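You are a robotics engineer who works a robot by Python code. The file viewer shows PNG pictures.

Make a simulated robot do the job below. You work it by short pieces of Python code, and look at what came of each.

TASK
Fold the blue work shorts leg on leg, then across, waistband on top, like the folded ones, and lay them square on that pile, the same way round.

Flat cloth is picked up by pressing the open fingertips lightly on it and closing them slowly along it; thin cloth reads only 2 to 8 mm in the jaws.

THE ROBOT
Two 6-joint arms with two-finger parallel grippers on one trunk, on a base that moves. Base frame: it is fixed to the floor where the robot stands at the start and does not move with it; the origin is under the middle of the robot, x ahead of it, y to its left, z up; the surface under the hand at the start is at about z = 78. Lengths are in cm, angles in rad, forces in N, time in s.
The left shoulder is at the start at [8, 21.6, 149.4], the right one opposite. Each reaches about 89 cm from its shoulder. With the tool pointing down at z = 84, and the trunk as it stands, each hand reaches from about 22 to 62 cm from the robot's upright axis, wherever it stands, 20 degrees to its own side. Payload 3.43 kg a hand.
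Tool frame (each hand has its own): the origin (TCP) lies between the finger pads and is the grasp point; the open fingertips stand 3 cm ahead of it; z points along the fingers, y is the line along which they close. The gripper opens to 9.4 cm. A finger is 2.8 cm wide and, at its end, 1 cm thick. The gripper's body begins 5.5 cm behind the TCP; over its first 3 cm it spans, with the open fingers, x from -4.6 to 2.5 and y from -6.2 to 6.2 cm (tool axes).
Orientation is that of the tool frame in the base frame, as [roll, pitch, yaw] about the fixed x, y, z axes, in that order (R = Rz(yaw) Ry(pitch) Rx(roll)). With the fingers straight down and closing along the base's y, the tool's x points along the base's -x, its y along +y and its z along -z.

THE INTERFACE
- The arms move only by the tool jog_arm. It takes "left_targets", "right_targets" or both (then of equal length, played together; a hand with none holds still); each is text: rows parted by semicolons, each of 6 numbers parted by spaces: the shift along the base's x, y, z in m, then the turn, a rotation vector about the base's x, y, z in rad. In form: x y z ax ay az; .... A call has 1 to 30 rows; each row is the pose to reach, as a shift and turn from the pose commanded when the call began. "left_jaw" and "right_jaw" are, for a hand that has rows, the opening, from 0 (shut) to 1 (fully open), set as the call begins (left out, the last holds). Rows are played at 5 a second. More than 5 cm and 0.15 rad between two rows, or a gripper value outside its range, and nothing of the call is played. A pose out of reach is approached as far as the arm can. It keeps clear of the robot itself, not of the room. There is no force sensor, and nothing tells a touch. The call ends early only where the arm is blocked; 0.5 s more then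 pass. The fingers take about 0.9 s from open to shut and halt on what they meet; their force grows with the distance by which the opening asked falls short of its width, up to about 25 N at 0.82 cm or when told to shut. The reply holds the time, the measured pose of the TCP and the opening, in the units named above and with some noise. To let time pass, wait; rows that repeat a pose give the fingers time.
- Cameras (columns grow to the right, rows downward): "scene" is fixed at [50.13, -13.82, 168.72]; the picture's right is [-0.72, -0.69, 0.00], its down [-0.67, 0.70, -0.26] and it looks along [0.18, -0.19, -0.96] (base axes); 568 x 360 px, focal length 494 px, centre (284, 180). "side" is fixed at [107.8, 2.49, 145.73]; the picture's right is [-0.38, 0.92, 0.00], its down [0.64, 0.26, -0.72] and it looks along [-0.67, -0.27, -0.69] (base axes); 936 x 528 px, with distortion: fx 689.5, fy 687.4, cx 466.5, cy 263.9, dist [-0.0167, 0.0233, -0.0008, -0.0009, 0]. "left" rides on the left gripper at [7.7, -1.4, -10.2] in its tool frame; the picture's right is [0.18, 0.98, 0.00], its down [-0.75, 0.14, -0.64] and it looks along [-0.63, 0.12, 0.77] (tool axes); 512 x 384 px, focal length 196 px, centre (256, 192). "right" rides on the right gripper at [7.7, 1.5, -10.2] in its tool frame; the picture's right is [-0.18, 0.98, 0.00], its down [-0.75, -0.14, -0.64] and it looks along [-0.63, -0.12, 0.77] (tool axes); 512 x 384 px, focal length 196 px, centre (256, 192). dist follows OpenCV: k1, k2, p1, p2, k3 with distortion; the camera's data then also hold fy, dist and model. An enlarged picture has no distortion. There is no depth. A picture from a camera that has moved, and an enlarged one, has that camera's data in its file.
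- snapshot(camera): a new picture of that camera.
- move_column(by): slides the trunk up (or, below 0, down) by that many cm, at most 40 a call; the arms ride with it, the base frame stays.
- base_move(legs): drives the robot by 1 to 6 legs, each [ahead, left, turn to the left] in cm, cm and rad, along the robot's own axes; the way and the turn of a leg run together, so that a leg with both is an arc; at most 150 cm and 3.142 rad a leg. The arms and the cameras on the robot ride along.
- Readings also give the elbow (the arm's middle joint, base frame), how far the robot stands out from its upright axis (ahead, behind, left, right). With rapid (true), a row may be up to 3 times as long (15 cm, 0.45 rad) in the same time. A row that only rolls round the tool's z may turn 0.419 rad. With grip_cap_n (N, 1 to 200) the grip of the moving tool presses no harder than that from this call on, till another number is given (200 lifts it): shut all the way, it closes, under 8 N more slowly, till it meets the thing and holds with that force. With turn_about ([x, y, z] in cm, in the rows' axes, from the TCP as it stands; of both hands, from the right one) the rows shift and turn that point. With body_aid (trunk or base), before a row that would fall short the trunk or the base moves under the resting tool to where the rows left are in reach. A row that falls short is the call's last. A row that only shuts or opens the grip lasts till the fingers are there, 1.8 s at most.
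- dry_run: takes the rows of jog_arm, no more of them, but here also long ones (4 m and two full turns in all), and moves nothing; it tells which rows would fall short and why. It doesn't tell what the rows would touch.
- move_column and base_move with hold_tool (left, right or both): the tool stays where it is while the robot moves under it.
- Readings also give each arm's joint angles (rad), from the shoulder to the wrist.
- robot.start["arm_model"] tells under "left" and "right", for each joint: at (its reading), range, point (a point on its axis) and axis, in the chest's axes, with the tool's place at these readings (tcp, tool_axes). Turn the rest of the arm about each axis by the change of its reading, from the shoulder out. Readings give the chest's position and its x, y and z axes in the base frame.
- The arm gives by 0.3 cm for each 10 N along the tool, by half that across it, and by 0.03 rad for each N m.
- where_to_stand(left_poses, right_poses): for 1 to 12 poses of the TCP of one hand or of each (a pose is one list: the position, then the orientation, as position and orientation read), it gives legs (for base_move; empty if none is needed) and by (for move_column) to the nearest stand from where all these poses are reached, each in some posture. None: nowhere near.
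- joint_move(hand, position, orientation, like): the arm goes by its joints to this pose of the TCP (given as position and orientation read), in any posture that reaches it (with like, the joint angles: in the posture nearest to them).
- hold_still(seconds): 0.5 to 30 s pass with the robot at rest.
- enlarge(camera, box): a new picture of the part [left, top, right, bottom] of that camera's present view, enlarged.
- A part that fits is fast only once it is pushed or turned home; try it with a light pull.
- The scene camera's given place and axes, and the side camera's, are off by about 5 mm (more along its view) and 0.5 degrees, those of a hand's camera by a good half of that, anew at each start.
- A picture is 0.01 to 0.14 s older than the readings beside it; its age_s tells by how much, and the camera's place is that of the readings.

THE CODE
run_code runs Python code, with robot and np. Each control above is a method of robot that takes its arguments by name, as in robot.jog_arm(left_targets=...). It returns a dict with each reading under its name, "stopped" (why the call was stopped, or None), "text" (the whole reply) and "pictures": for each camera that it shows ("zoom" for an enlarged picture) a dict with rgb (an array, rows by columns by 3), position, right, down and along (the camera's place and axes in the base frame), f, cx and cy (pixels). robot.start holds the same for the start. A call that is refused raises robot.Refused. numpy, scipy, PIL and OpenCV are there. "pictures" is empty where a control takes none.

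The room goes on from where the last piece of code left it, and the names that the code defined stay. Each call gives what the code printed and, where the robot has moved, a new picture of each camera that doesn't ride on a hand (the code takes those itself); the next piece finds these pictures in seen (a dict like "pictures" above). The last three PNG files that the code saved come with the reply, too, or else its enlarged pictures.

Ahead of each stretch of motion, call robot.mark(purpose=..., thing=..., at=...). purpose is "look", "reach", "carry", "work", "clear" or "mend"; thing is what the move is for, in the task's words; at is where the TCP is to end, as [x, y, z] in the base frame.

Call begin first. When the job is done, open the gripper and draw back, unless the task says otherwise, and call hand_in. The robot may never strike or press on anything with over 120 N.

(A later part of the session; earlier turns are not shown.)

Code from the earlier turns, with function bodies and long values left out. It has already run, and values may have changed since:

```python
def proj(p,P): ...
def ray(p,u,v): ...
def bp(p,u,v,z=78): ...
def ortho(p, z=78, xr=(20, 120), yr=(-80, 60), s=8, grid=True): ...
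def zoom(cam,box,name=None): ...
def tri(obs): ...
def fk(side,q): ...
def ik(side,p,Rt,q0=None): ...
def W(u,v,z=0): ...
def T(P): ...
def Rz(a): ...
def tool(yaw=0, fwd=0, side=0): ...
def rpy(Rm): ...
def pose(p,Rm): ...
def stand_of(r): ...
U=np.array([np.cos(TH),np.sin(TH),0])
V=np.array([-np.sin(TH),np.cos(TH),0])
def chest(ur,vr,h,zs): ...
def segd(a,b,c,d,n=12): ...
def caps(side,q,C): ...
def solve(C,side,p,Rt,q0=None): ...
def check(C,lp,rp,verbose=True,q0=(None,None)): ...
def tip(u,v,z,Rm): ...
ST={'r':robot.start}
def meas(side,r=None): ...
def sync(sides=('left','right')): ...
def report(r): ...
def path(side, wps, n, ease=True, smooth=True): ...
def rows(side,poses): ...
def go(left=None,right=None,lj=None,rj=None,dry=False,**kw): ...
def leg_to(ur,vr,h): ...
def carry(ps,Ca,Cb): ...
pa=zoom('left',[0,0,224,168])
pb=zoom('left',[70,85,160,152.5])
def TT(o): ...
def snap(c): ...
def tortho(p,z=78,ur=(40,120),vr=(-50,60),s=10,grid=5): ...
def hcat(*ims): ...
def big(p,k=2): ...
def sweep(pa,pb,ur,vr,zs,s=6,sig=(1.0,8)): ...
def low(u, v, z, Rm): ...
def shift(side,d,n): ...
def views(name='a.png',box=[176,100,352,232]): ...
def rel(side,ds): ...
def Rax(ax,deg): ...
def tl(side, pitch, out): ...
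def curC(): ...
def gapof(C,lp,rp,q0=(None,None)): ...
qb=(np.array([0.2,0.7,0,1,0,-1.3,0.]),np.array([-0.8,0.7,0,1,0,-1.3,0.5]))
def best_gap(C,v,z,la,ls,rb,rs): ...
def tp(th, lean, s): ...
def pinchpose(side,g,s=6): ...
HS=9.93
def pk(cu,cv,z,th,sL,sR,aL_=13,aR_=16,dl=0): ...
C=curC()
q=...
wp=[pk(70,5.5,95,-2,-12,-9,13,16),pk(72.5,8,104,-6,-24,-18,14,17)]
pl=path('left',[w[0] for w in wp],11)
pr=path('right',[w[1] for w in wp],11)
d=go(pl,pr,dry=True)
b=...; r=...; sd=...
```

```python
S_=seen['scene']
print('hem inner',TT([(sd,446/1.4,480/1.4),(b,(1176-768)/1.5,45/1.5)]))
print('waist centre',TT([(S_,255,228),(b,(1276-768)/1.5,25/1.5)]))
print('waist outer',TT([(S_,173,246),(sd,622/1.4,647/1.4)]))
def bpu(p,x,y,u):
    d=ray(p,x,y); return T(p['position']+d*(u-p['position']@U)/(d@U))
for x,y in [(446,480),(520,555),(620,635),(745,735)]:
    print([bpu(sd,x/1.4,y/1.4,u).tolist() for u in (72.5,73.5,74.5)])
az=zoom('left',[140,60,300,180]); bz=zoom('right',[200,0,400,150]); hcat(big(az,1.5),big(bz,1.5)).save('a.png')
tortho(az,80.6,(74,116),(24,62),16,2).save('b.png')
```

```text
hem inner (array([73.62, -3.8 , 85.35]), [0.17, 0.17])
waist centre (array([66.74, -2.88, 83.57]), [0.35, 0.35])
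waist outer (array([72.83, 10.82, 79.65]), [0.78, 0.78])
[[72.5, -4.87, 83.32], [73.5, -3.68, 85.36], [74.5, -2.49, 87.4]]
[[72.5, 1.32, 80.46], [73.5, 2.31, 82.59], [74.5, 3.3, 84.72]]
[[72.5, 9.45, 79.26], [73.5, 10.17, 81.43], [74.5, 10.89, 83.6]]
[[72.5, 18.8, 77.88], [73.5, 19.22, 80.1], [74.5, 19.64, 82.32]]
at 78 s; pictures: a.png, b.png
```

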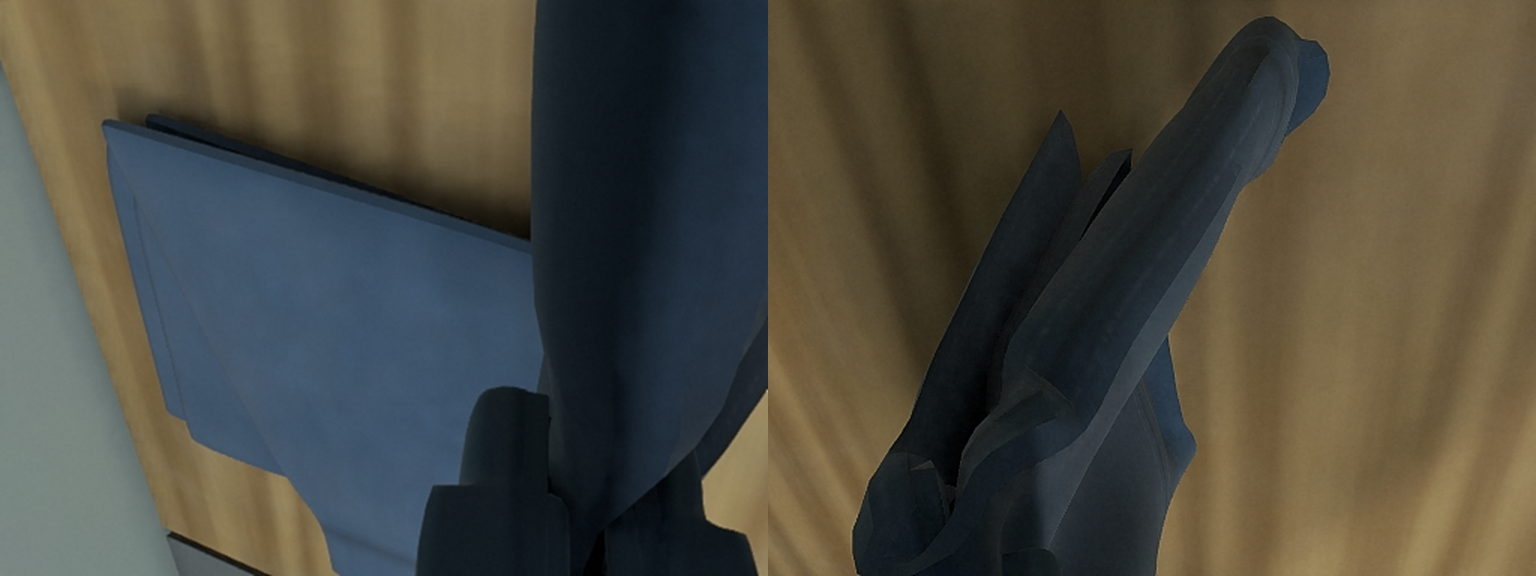

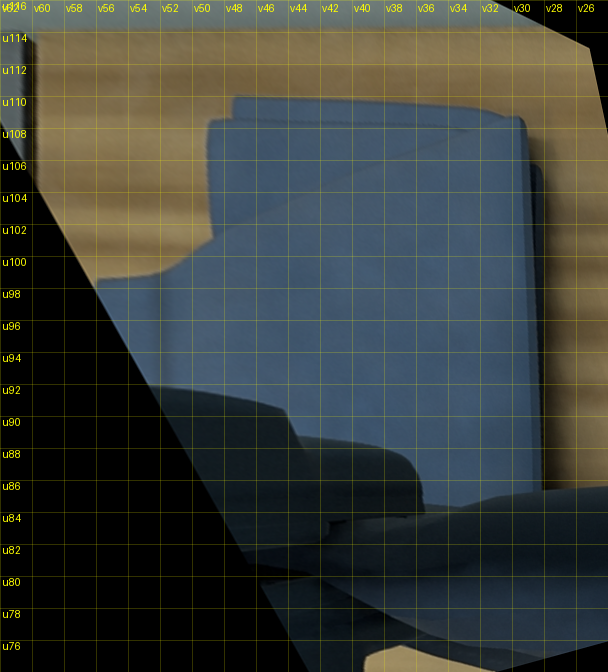

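```python
S3=(31,30,-1,135); C3=chest(*S3)
uc=94.6
def laypose(v,z,sL,sR,dl,aL_=20,aR_=13): return pk(uc,v,z,-89.3,sL,sR,aL_,aR_,dl)
q=qb
for a_ in [(57,106,-32,40,1.5),(57,106,-36,34,1.5),(53.5,101.3,-32,34,1.5),(50.3,99.5,-30,30,1.5),(50.3,99.5,-34,24,1.5),(43.5,97,-25,24,1.2),(38,90.5,-14,28,0.7),(34,83.5,-5,32,0)]:
    print(a_,end=' '); q=check(C3,*laypose(*a_),q0=q)
```

```text
(57, 106, -32, 40, 1.5) L err 0.0 m 0.24 q[ 0.34  0.86  1.17  0.63 -1.76  0.  ] elz 114| R err 0.0 m 0.45 q[-0.68  0.63  1.57  0.37 -1.56  0.86] elz 108| gap 3.9
(57, 106, -36, 34, 1.5) L err 0.0 m 0.26 q[ 0.36  0.86  1.13  0.7  -1.75  0.  ] elz 114| R err 0.0 m 0.37 q[-0.71  0.68  1.53  0.29 -1.63  0.85] elz 109| gap 3.6
(53.5, 101.3, -32, 34, 1.5) L err 0.0 m 0.34 q[ 0.28  0.78  1.17  0.61 -1.67 -0.  ] elz 112| R err 0.0 m 0.43 q[-0.66  0.56  1.58  0.31 -1.58  0.79] elz 106| gap 4.1
(50.3, 99.5, -30, 30, 1.5) L err 0.0 m 0.38 q[ 0.22  0.74  1.2   0.55 -1.63  0.03] elz 111| R err 0.0 m 0.37 q[-0.63  0.52  1.61  0.28 -1.63  0.75] elz 105| gap 4.0
(50.3, 99.5, -34, 24, 1.5) L err 0.0 m 0.39 q[ 0.24  0.74  1.17  0.63 -1.62  0.02] elz 111| R err 0.0 m 0.31 q[-0.67  0.57  1.57  0.19 -1.7   0.75] elz 106| gap 3.6
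(43.5, 97, -25, 24, 1.2) L err 0.0 m 0.45 q[ 0.06  0.69  1.23  0.42 -1.56  0.12] elz 110| R err 0.0 m 0.29 q[-0.56  0.45  1.69  0.23 -1.72  0.66] elz 104| gap 3.5
(38, 90.5, -14, 28, 0.7) L err 0.0 m 0.62 q[-0.11  0.68  1.09  0.18 -1.39  0.19] elz 109| R err 0.0 m 0.45 q[-0.43  0.3   1.68  0.34 -1.56  0.53] elz 101| gap 4.1
(34, 83.5, -5, 32, 0) L err 0.0 m 0.70 q[-0.25  0.76  0.73 -0.02 -1.14  0.3 ] elz 111| R err 0.0 m 0.64 q[-0.33  0.21  1.56  0.45 -1.37  0.37] elz 100| gap 4.6
at 78 s; pictures: none, as the robot has not moved
```

```python
C=curC()
e=laypose(57,106,-34,40,1.5); e=(carry(e[0],C3,C),carry(e[1],C3,C))
wp=[pk(75.5,14,105.5,-30,-29,-9,16,20,0.3),pk(75.5,23,106,-60,-32,17,18,20,0.9),e]
pl=path('left',[w[0] for w in wp],24); pr=path('right',[w[1] for w in wp],24)
print(np.round([np.linalg.norm((x[0]+3*x[1][:,2])-(y[0]+3*y[1][:,2])) for x,y in zip(pl,pr)],1))
d=go(pl,pr,dry=True)
if 'every row' in d['text']:
    r=go(pl,pr)
    a=snap('left'); b=snap('right'); hcat(big(a,1.5),big(b,1.5)).save('a.png')
```

```text
[19.7 19.5 19.3 19.1 19.  19.  19.  19.  19.1 19.3 19.4 19.6 19.8 19.9
 19.9 19.8 19.8 19.8 19.9 19.9 19.9 20.  20.  20.1]
every row is in reach
t 83.2 stopped None
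 left: tip [ 83.55  33.78 106.05] gap 0.88 dcmd [0.   0.06 0.02] ang 0.5 q [0.347, 0.864, 0.0, 1.143, 0.663, -1.763, 0.002]
 right: tip [ 63.93  30.55 106.07] gap 0.9 dcmd [0.18 0.07 0.03] ang 0.3 q [-0.686, 0.635, 0.0, 1.562, 0.363, -1.557, 0.859]
 base [10.11  4.37] h -1.0 chest [ 10.15   4.97 135.09]
at 84 s; pictures: scene, side, a.png
```

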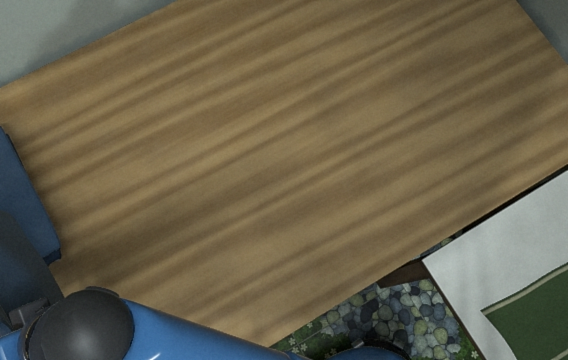

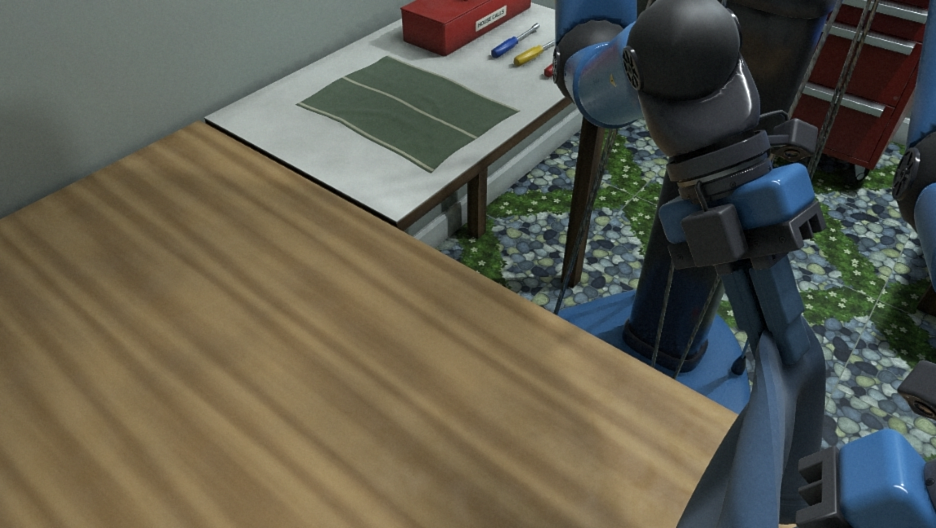

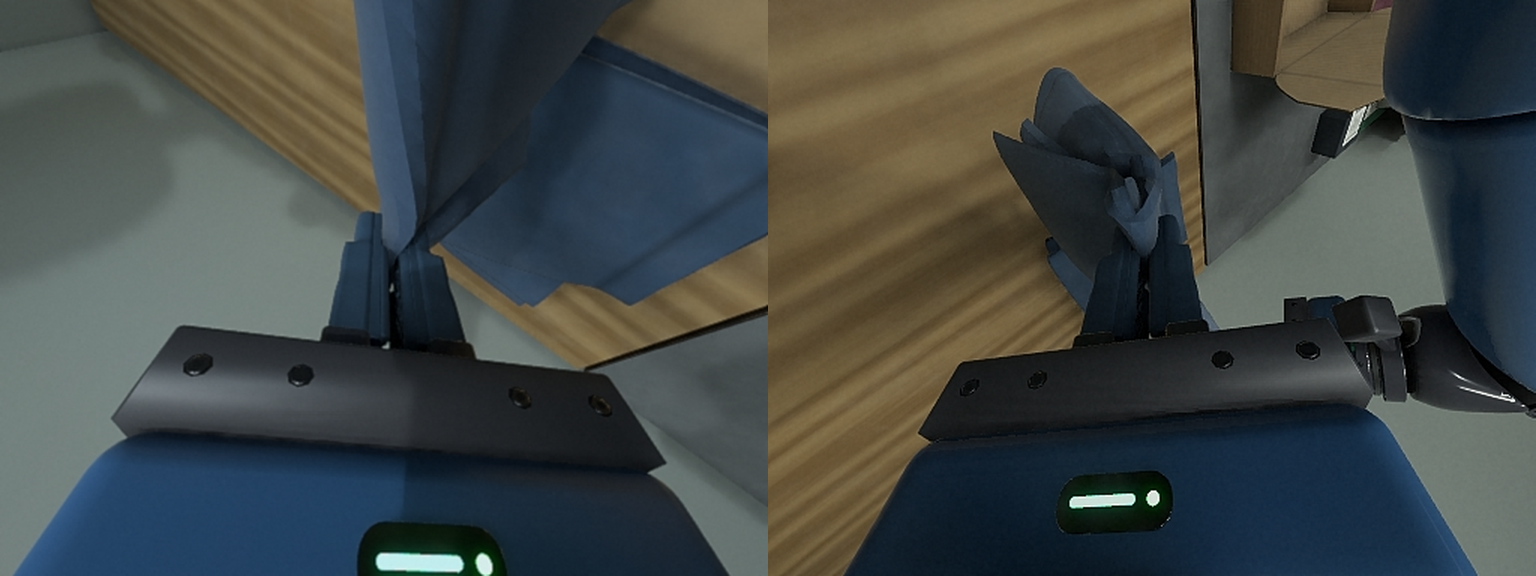

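```python
b1=zoom('right',[130,30,330,180]); sd1=zoom('side',[600,250,936,528]); sc1=zoom('scene',[0,190,150,360])
big(b1,2).save('a.png'); big(sd1,1.4).save('b.png'); big(sc1,2).save('c.png')
print(T(b1['position']))
```

```text
[ 53.4   24.45 115.54]
at 85 s; pictures: a.png, b.png, c.png
```

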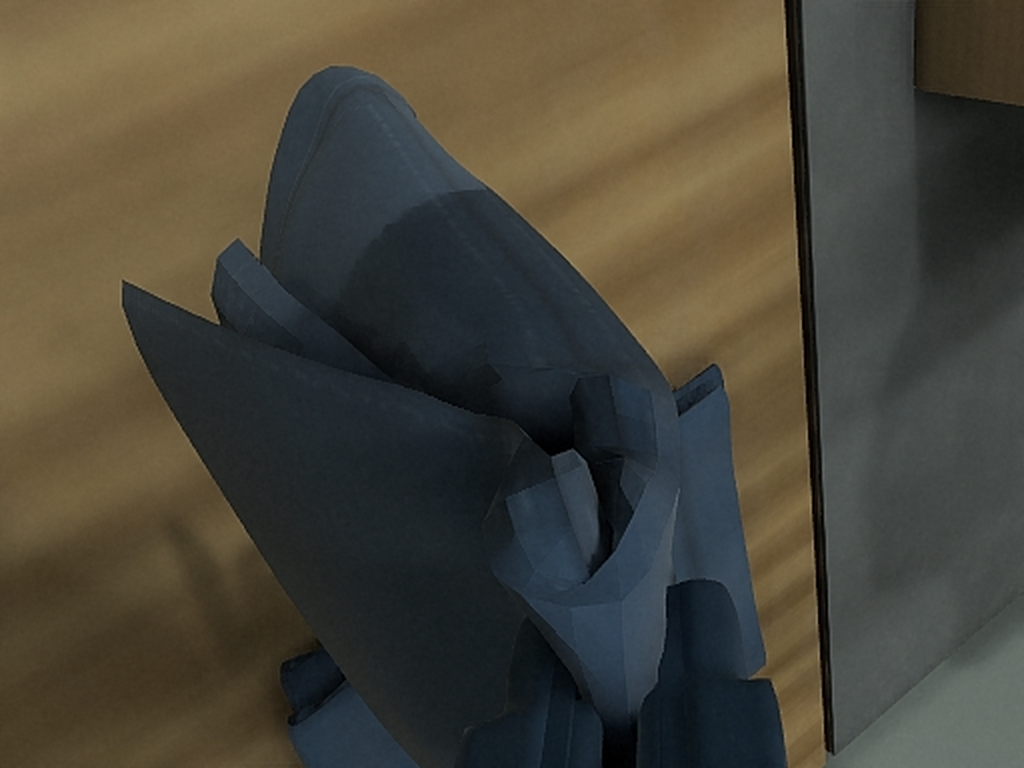

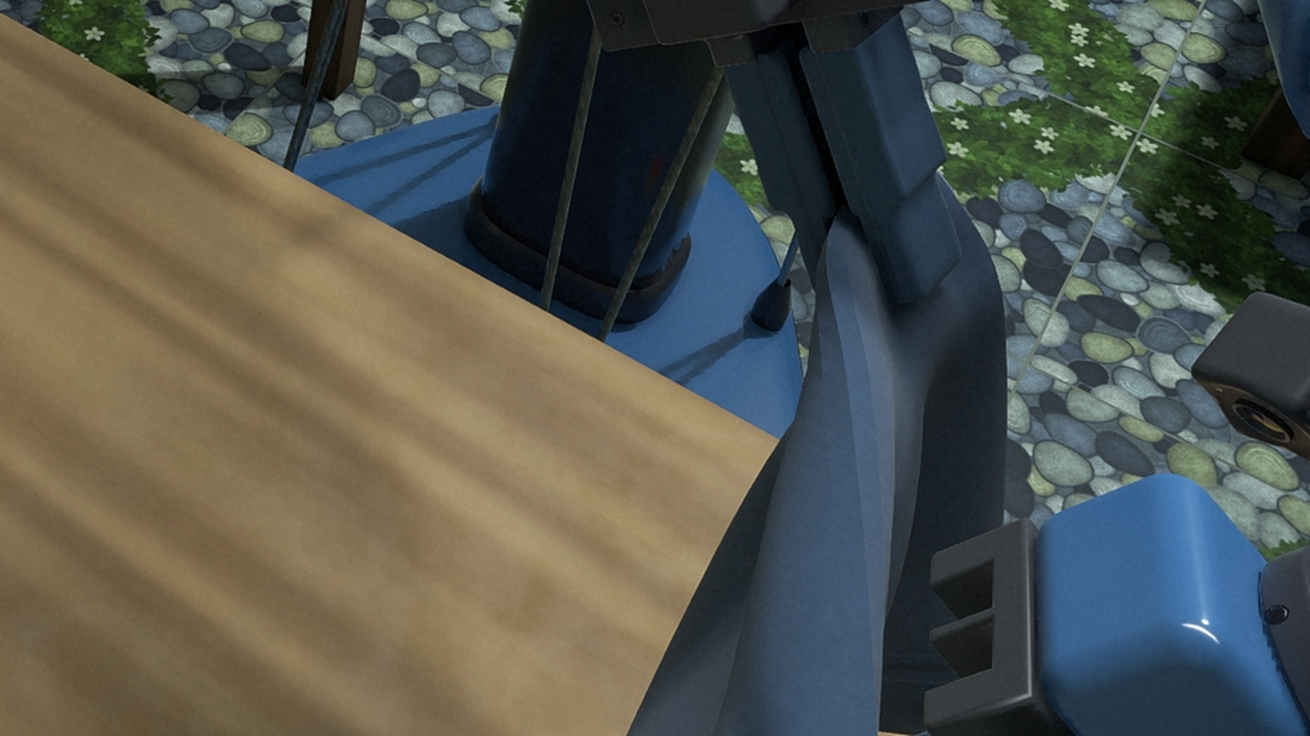

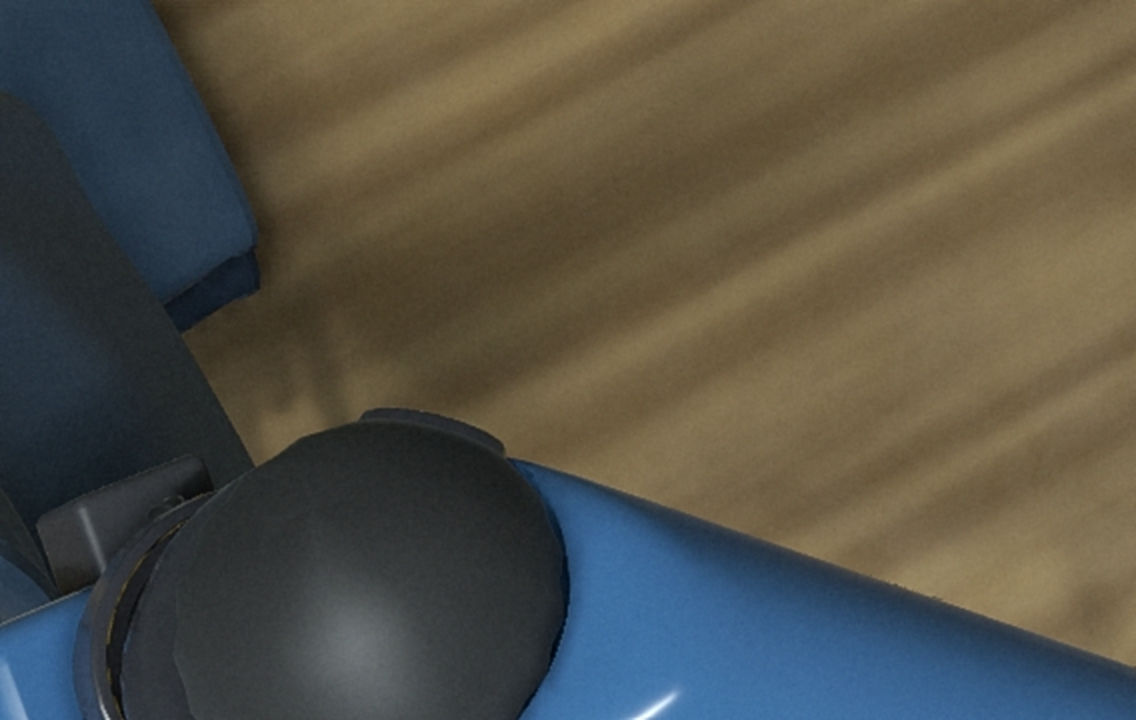

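```python
for zz in [84,85,86,87,88]:
    print(zz,'hem in',T(bp(b1,123/2,281/2,zz)),'hem mid',T(bp(b1,320/2,655/2,zz)),'hem2 in',T(bp(b1,238/2,240/2,zz)),'waist c',T(bp(b1,370/2,75/2,zz)),'| scene hem out',T(bp(sc1,12/2,95/2,zz)),'mid',T(bp(sc1,170/2,310/2,zz)),T(bp(sc1,250/2,465/2,zz)))
print(T(bp(b1,715/2,366/2,84)),T(bp(b1,715/2,366/2,85)))
print([T(bp(a,530/1.5,140/1.5,zz)) for zz in (84,85,86,87)],[T(bp(a,610/1.5,20/1.5,zz)) for zz in (84,85,86)])
```

```text
84 hem in [63.29 31.4  84.  ] hem mid [76.65 30.93 84.  ] hem2 in [63.64 34.82 84.  ] waist c [61.5 40.4 84. ] | scene hem out [91.64 33.86 84.  ] mid [80.2  31.71 84.  ] [73.01 31.38 84.  ]
85 hem in [62.98 31.18 85.  ] hem mid [75.91 30.73 85.  ] hem2 in [63.31 34.49 85.  ] waist c [61.25 39.89 85.  ] | scene hem out [91.17 33.46 85.  ] mid [79.87 31.33 85.  ] [72.76 31.01 85.  ]
86 hem in [62.66 30.96 86.  ] hem mid [75.17 30.52 86.  ] hem2 in [62.99 34.16 86.  ] waist c [60.99 39.39 86.  ] | scene hem out [90.7  33.06 86.  ] mid [79.54 30.96 86.  ] [72.51 30.64 86.  ]
87 hem in [62.35 30.74 87.  ] hem mid [74.44 30.31 87.  ] hem2 in [62.66 33.83 87.  ] waist c [60.73 38.88 87.  ] | scene hem out [90.24 32.67 87.  ] mid [79.21 30.59 87.  ] [72.26 30.27 87.  ]
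88 hem in [62.03 30.52 88.  ] hem mid [73.7  30.11 88.  ] hem2 in [62.34 33.5  88.  ] waist c [60.48 38.38 88.  ] | scene hem out [89.77 32.27 88.  ] mid [78.87 30.22 88.  ] [72.02 29.91 88.  ]
[75.64 51.8  84.  ] [74.93 50.94 85.  ]
[array([86.35, 35.31, 84.  ]), array([85.88, 35.4 , 85.  ]), array([85.41, 35.48, 86.  ]), array([84.95, 35.57, 87.  ])] [array([77.31, 35.34, 84.  ]), array([77.13, 35.42, 85.  ]), array([76.96, 35.5 , 86.  ])]
at 85 s; pictures: none, as the robot has not moved
```

```python
lg=leg_to(*S3[:3]); print(lg)
r=robot.base_move(legs=[lg]); ST['r']=r; sync(); report(r)
a=snap('left'); b=snap('right'); hcat(big(a,1.5),big(b,1.5)).save('a.png')
```

```text
[20.43408751923416, 25.365207104358788, -0.002139644550015196]
t 87.8 stopped None
 left: tip [104.35  58.74 105.94] gap 0.88 dcmd [0. 0. 0.] ang 0.0 q [0.347, 0.864, 0.0, 1.143, 0.663, -1.763, 0.0]
 right: tip [ 84.73  55.49 106.04] gap 0.9 dcmd [0. 0. 0.] ang 0.0 q [-0.686, 0.635, 0.0, 1.564, 0.363, -1.559, 0.859]
 base [31.   29.58] h -0.9 chest [ 31.    29.96 135.09]
at 88 s; pictures: scene, side, a.png
```

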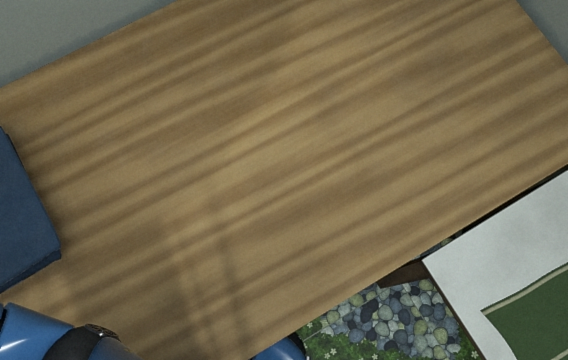

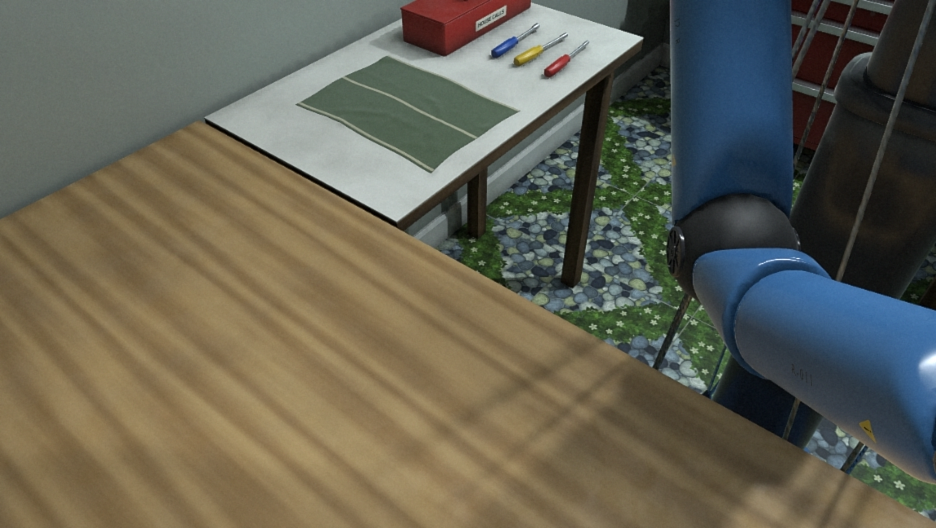

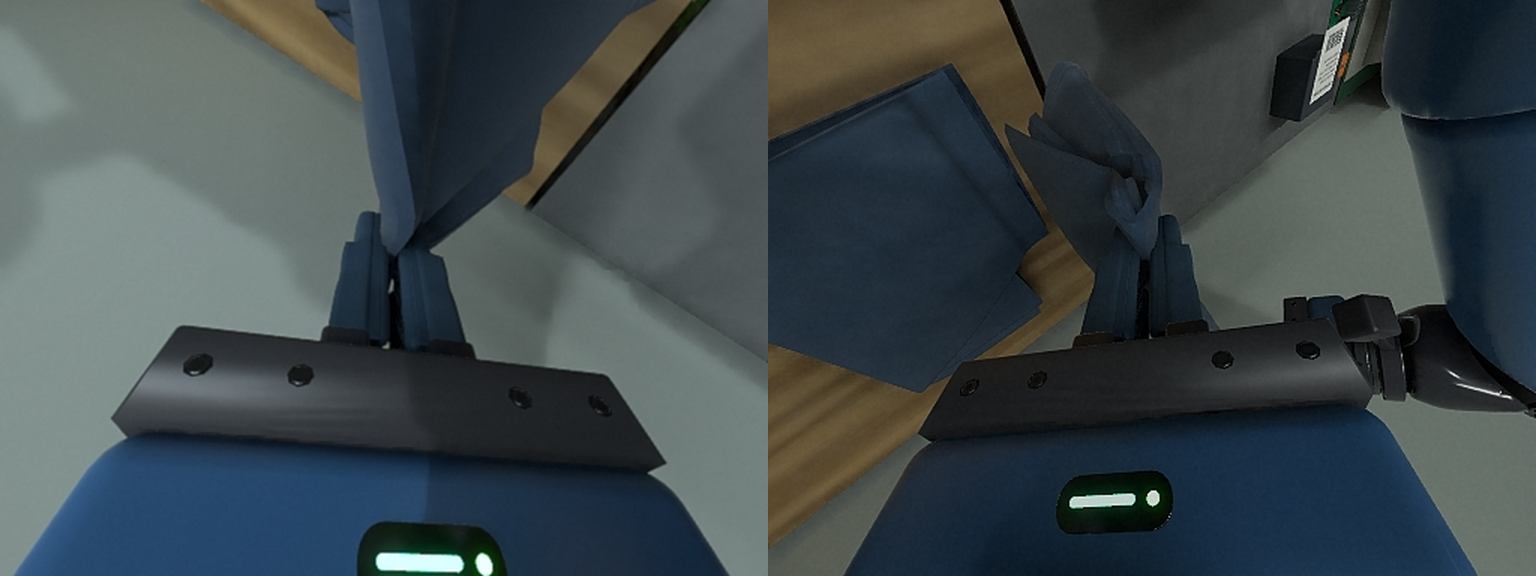

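```python
pileR=zoom('right',[0,20,330,268]); pileR0=b
b2=zoom('right',[130,30,330,180])
hcat(tortho(pileR,80.4,(74,116),(24,64),20,2),big(b2,1.6)).save('a.png')
print(T(pileR['position']))
print('pile waist near corner',TT([(pa,1180/2.5,652/2.5),(b,(946-768)/1.5,68/1.5)]))
print('pile waist far corner',TT([(pa,820/2.5,795/2.5),(b,(1047-768)/1.5,232/1.5)]))
print('pile hem corner',TT([(pb,232/2,510/2),(b,(1042-768)/1.5,302/1.5)]))
print('pile fold far corner',TT([(az,104/1.5,121/1.5),(b,(921-768)/1.5,392/1.5)]))
for zz in [85,86,87]: print(zz,T(bp(b,(1005-768)/1.5,123/1.5,zz)))
```

```text
[ 74.21  49.33 115.51]
pile waist near corner (array([79.7 , 55.57, 80.12]), [0.1, 0.1])
pile waist far corner (array([98.  , 55.54, 81.24]), [0.04, 0.04])
pile hem corner (array([108.51,  49.28,  80.62]), [0.16, 0.16])
pile fold far corner (array([109.02,  29.6 ,  80.09]), [0.03, 0.03])
85 [83.65 56.71 85.  ]
86 [83.34 56.46 86.  ]
87 [83.03 56.22 87.  ]
at 89 s; pictures: a.png
```

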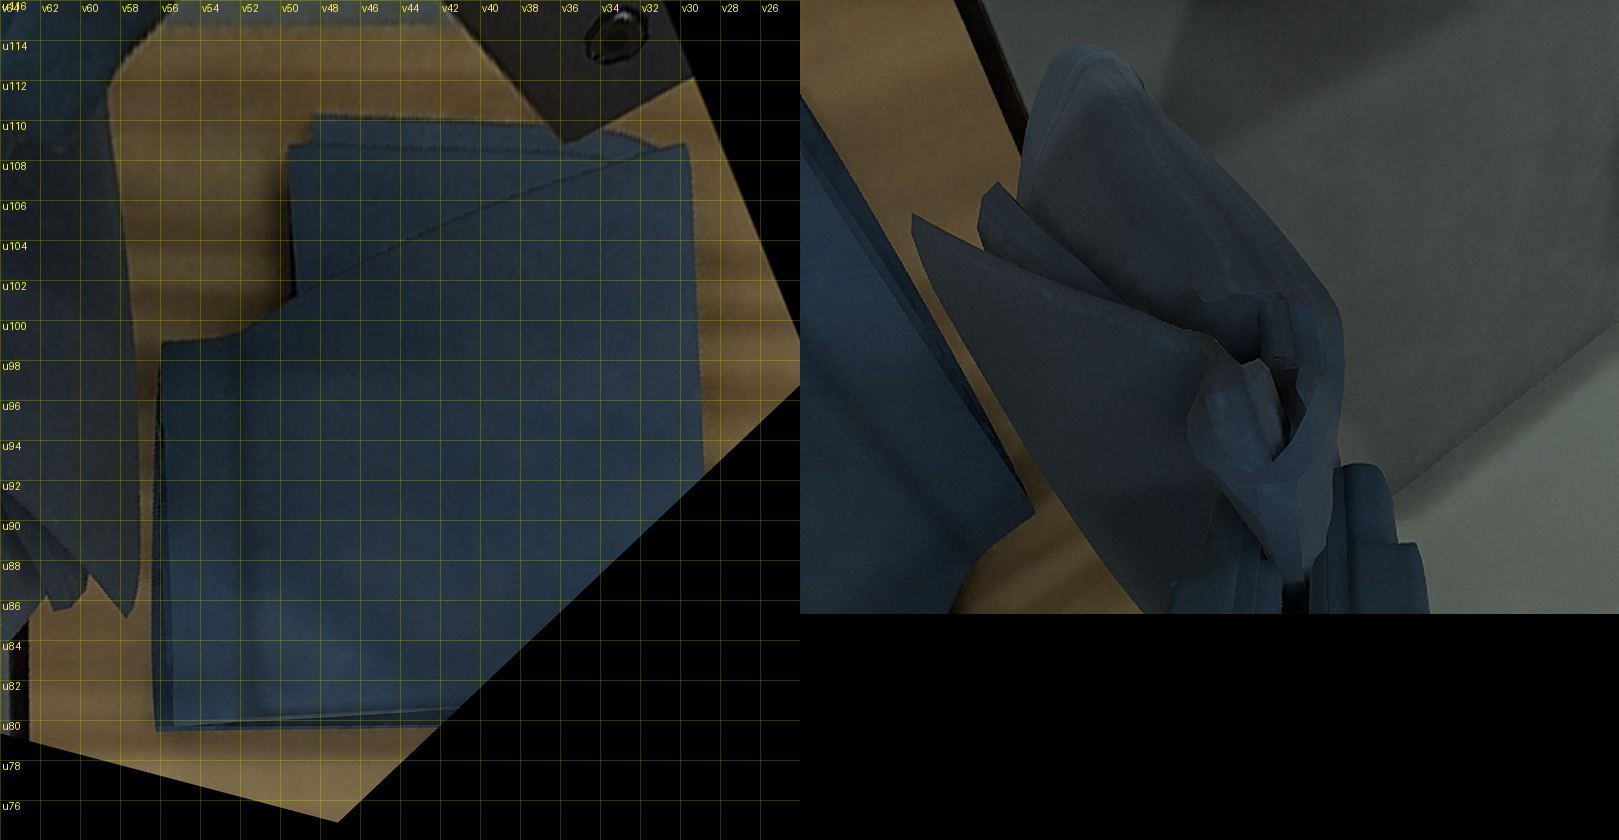

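```python
def laypose(u,v,z,sL,sR,dl,aL_=20,aR_=13): return pk(u,v,z,-89.3,sL,sR,aL_,aR_,dl)
wp=[laypose(93.8,54,102.6,-33,35,1.5),laypose(93.5,51,100.4,-31,31,1.5),laypose(93.6,47,98.9,-28,28,1.35),laypose(93.8,43.5,97.2,-25,26,1.2)]
pl=path('left',[w[0] for w in wp],14); pr=path('right',[w[1] for w in wp],14)
d=go(pl,pr,dry=True)
if 'every row' in d['text']:
    r=go(pl,pr)
    a=snap('left'); b=snap('right'); hcat(big(a,1.5),big(b,1.5)).save('a.png')
    b3=zoom('right',[100,0,380,210]); big(b3,2.2).save('b.png')
```

```text
every row is in reach
t 92.7 stopped None
 left: tip [103.61  44.64  97.29] gap 0.88 dcmd [-0.16 -0.14  0.09] ang 0.3 q [0.063, 0.668, 0.0, 1.283, 0.421, -1.58, 0.131]
 right: tip [83.81 42.11 97.27] gap 0.9 dcmd [-0.11 -0.05  0.06] ang 0.4 q [-0.552, 0.415, 0.0, 1.738, 0.265, -1.705, 0.67]
 base [30.99 29.57] h -0.9 chest [ 30.89  29.82 135.1 ]
at 93 s; pictures: scene, side, a.png, b.png
```

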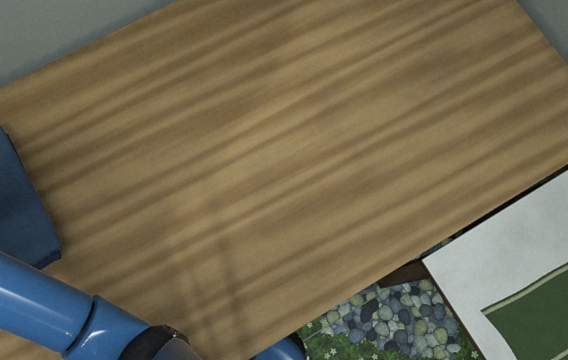

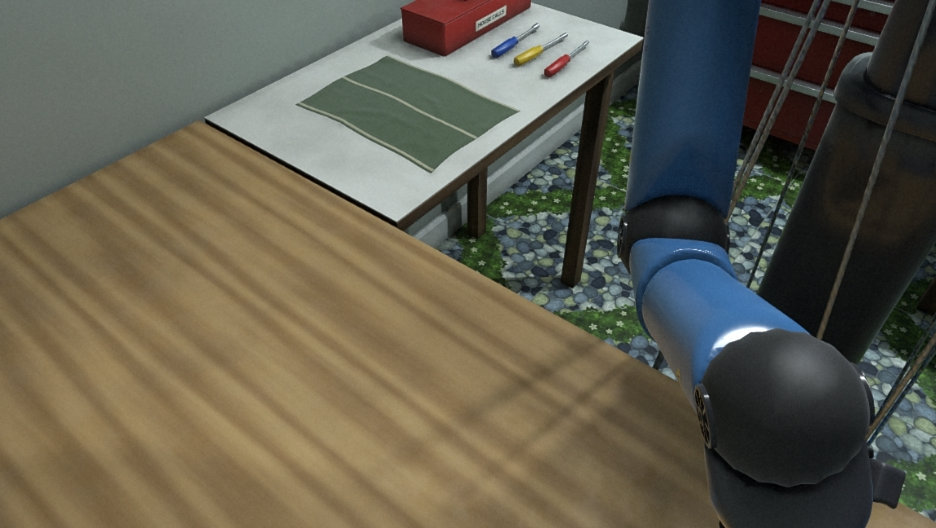

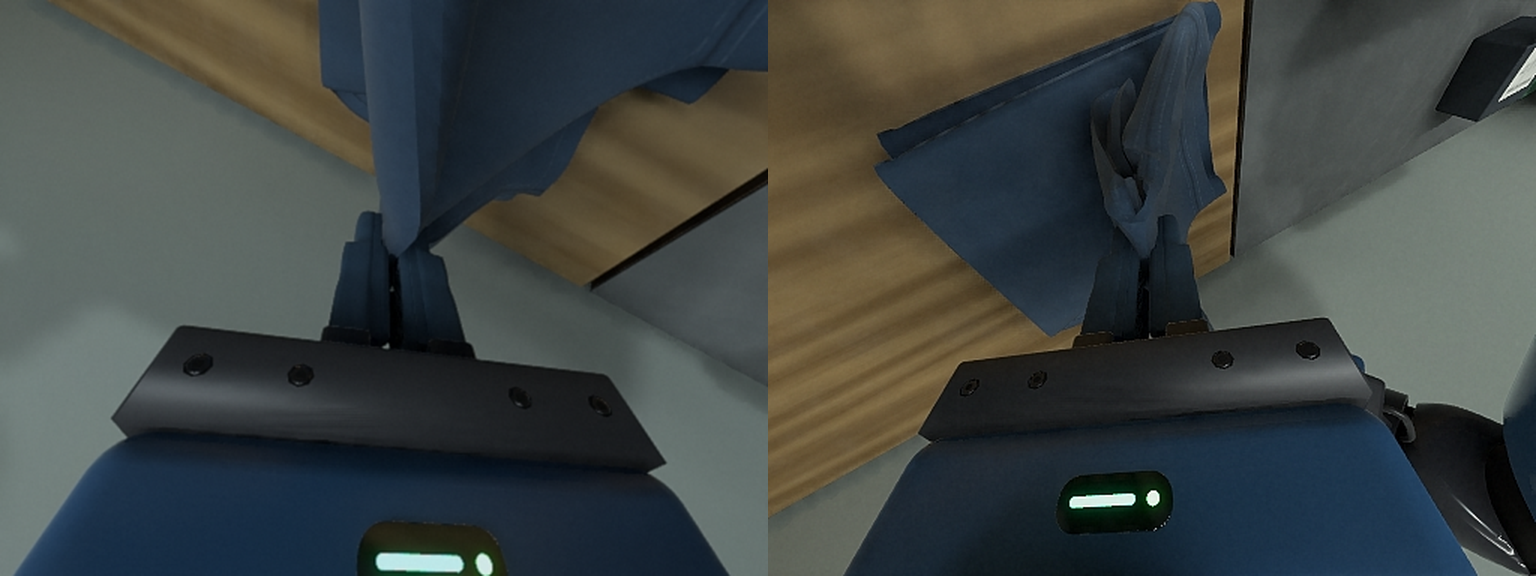

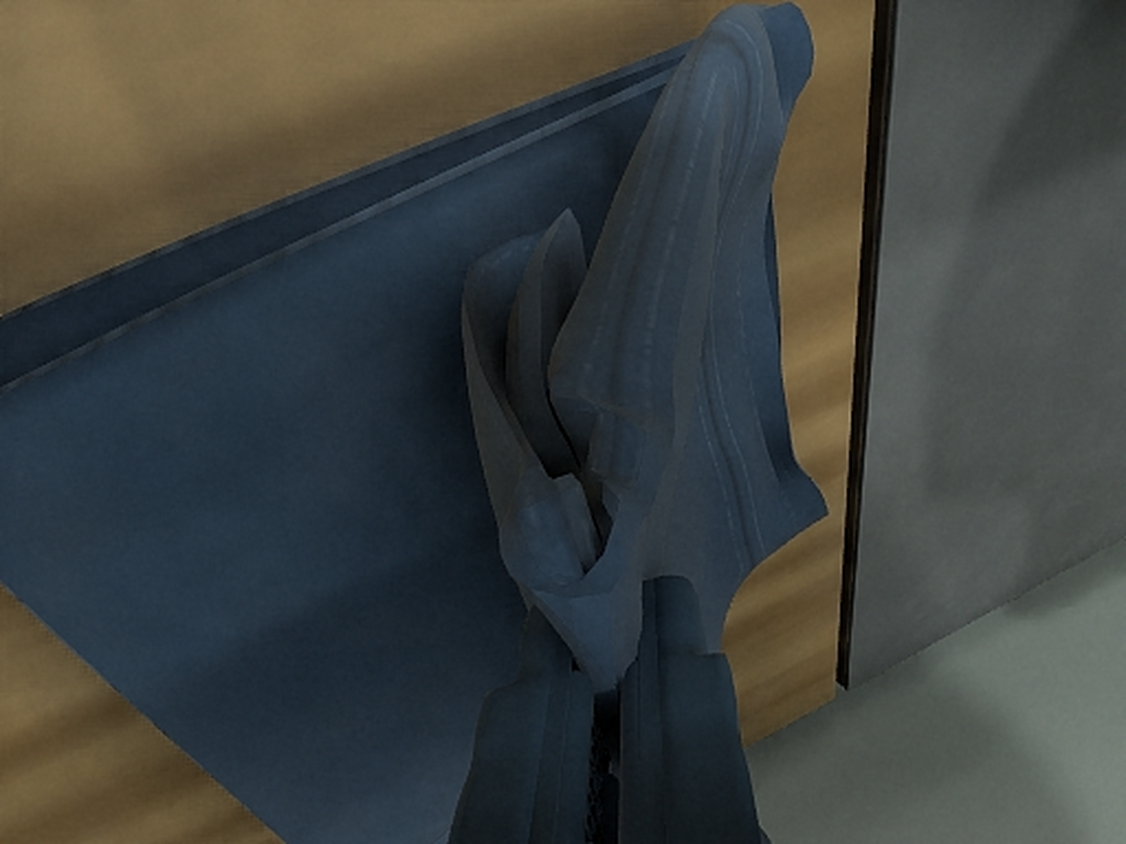

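```python
hcat(tortho(b3,81,(74,116),(24,64),18,2),tortho(a,80.8,(74,116),(24,64),18,2)).save('a.png')
for n,(x,y) in dict(hem1=(540,236),hem2=(570,208),waistc=(810,40),waisto=(828,515)).items():
    print(n,[T(bp(b3,x/2.2,y/2.2,zz)).tolist() for zz in (80.8,82,83)])
```

```text
hem1 [[82.29, 48.18, 80.8], [81.89, 47.75, 82.0], [81.55, 47.38, 83.0]]
hem2 [[81.88, 49.36, 80.8], [81.5, 48.87, 82.0], [81.18, 48.46, 83.0]]
waistc [[80.03, 58.43, 80.8], [79.73, 57.54, 82.0], [79.48, 56.8, 83.0]]
waisto [[98.33, 59.92, 80.8], [97.21, 58.96, 82.0], [96.28, 58.16, 83.0]]
at 93 s; pictures: a.png
```

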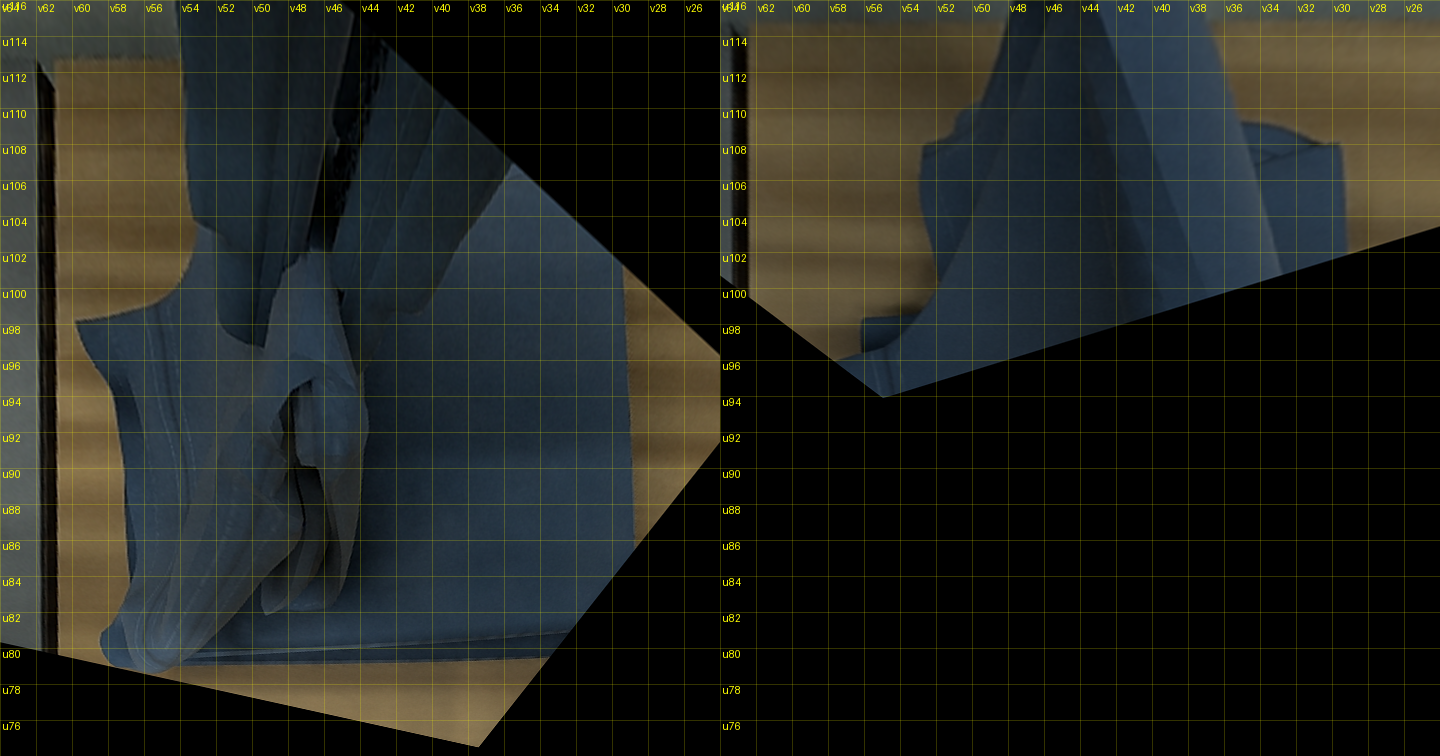

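```python
wp=[laypose(94.3,38.5,91,-15,28,0.7),laypose(94.6,34.2,84.3,-4,32,0)]
pl=path('left',[w[0] for w in wp],13); pr=path('right',[w[1] for w in wp],13)
d=go(pl,pr,dry=True)
if 'every row' in d['text']:
    r=go(pl,pr)
    a=snap('left'); b=snap('right'); hcat(big(a,1.5),big(b,1.5)).save('a.png')
    b3=zoom('right',[140,0,460,240]); a3=zoom('left',[160,0,512,264]); sc=zoom('scene',[0,110,130,300])
    hcat(tortho(b3,82,(74,116),(24,64),15,2),tortho(a3,82,(74,116),(24,64),15,2),tortho(sc,82,(74,116),(24,64),15,2)).save('b.png')
    hcat(big(a3,1.6),big(b3,1.6)).save('c.png')
```

```text
every row is in reach
t 95.9 stopped None
 left: tip [104.42  34.16  84.44] gap 0.86 dcmd [-0.16 -0.12  0.14] ang 0.2 q [-0.251, 0.759, 0.0, 0.773, -0.033, -1.176, 0.297]
 right: tip [84.61 33.91 84.38] gap 0.9 dcmd [-0.1  -0.14  0.08] ang 0.2 q [-0.337, 0.216, 0.0, 1.576, 0.445, -1.389, 0.38]
 base [30.99 29.57] h -0.9 chest [ 30.84  29.81 135.1 ]
at 96 s; pictures: scene, side, a.png, b.png, c.png
```

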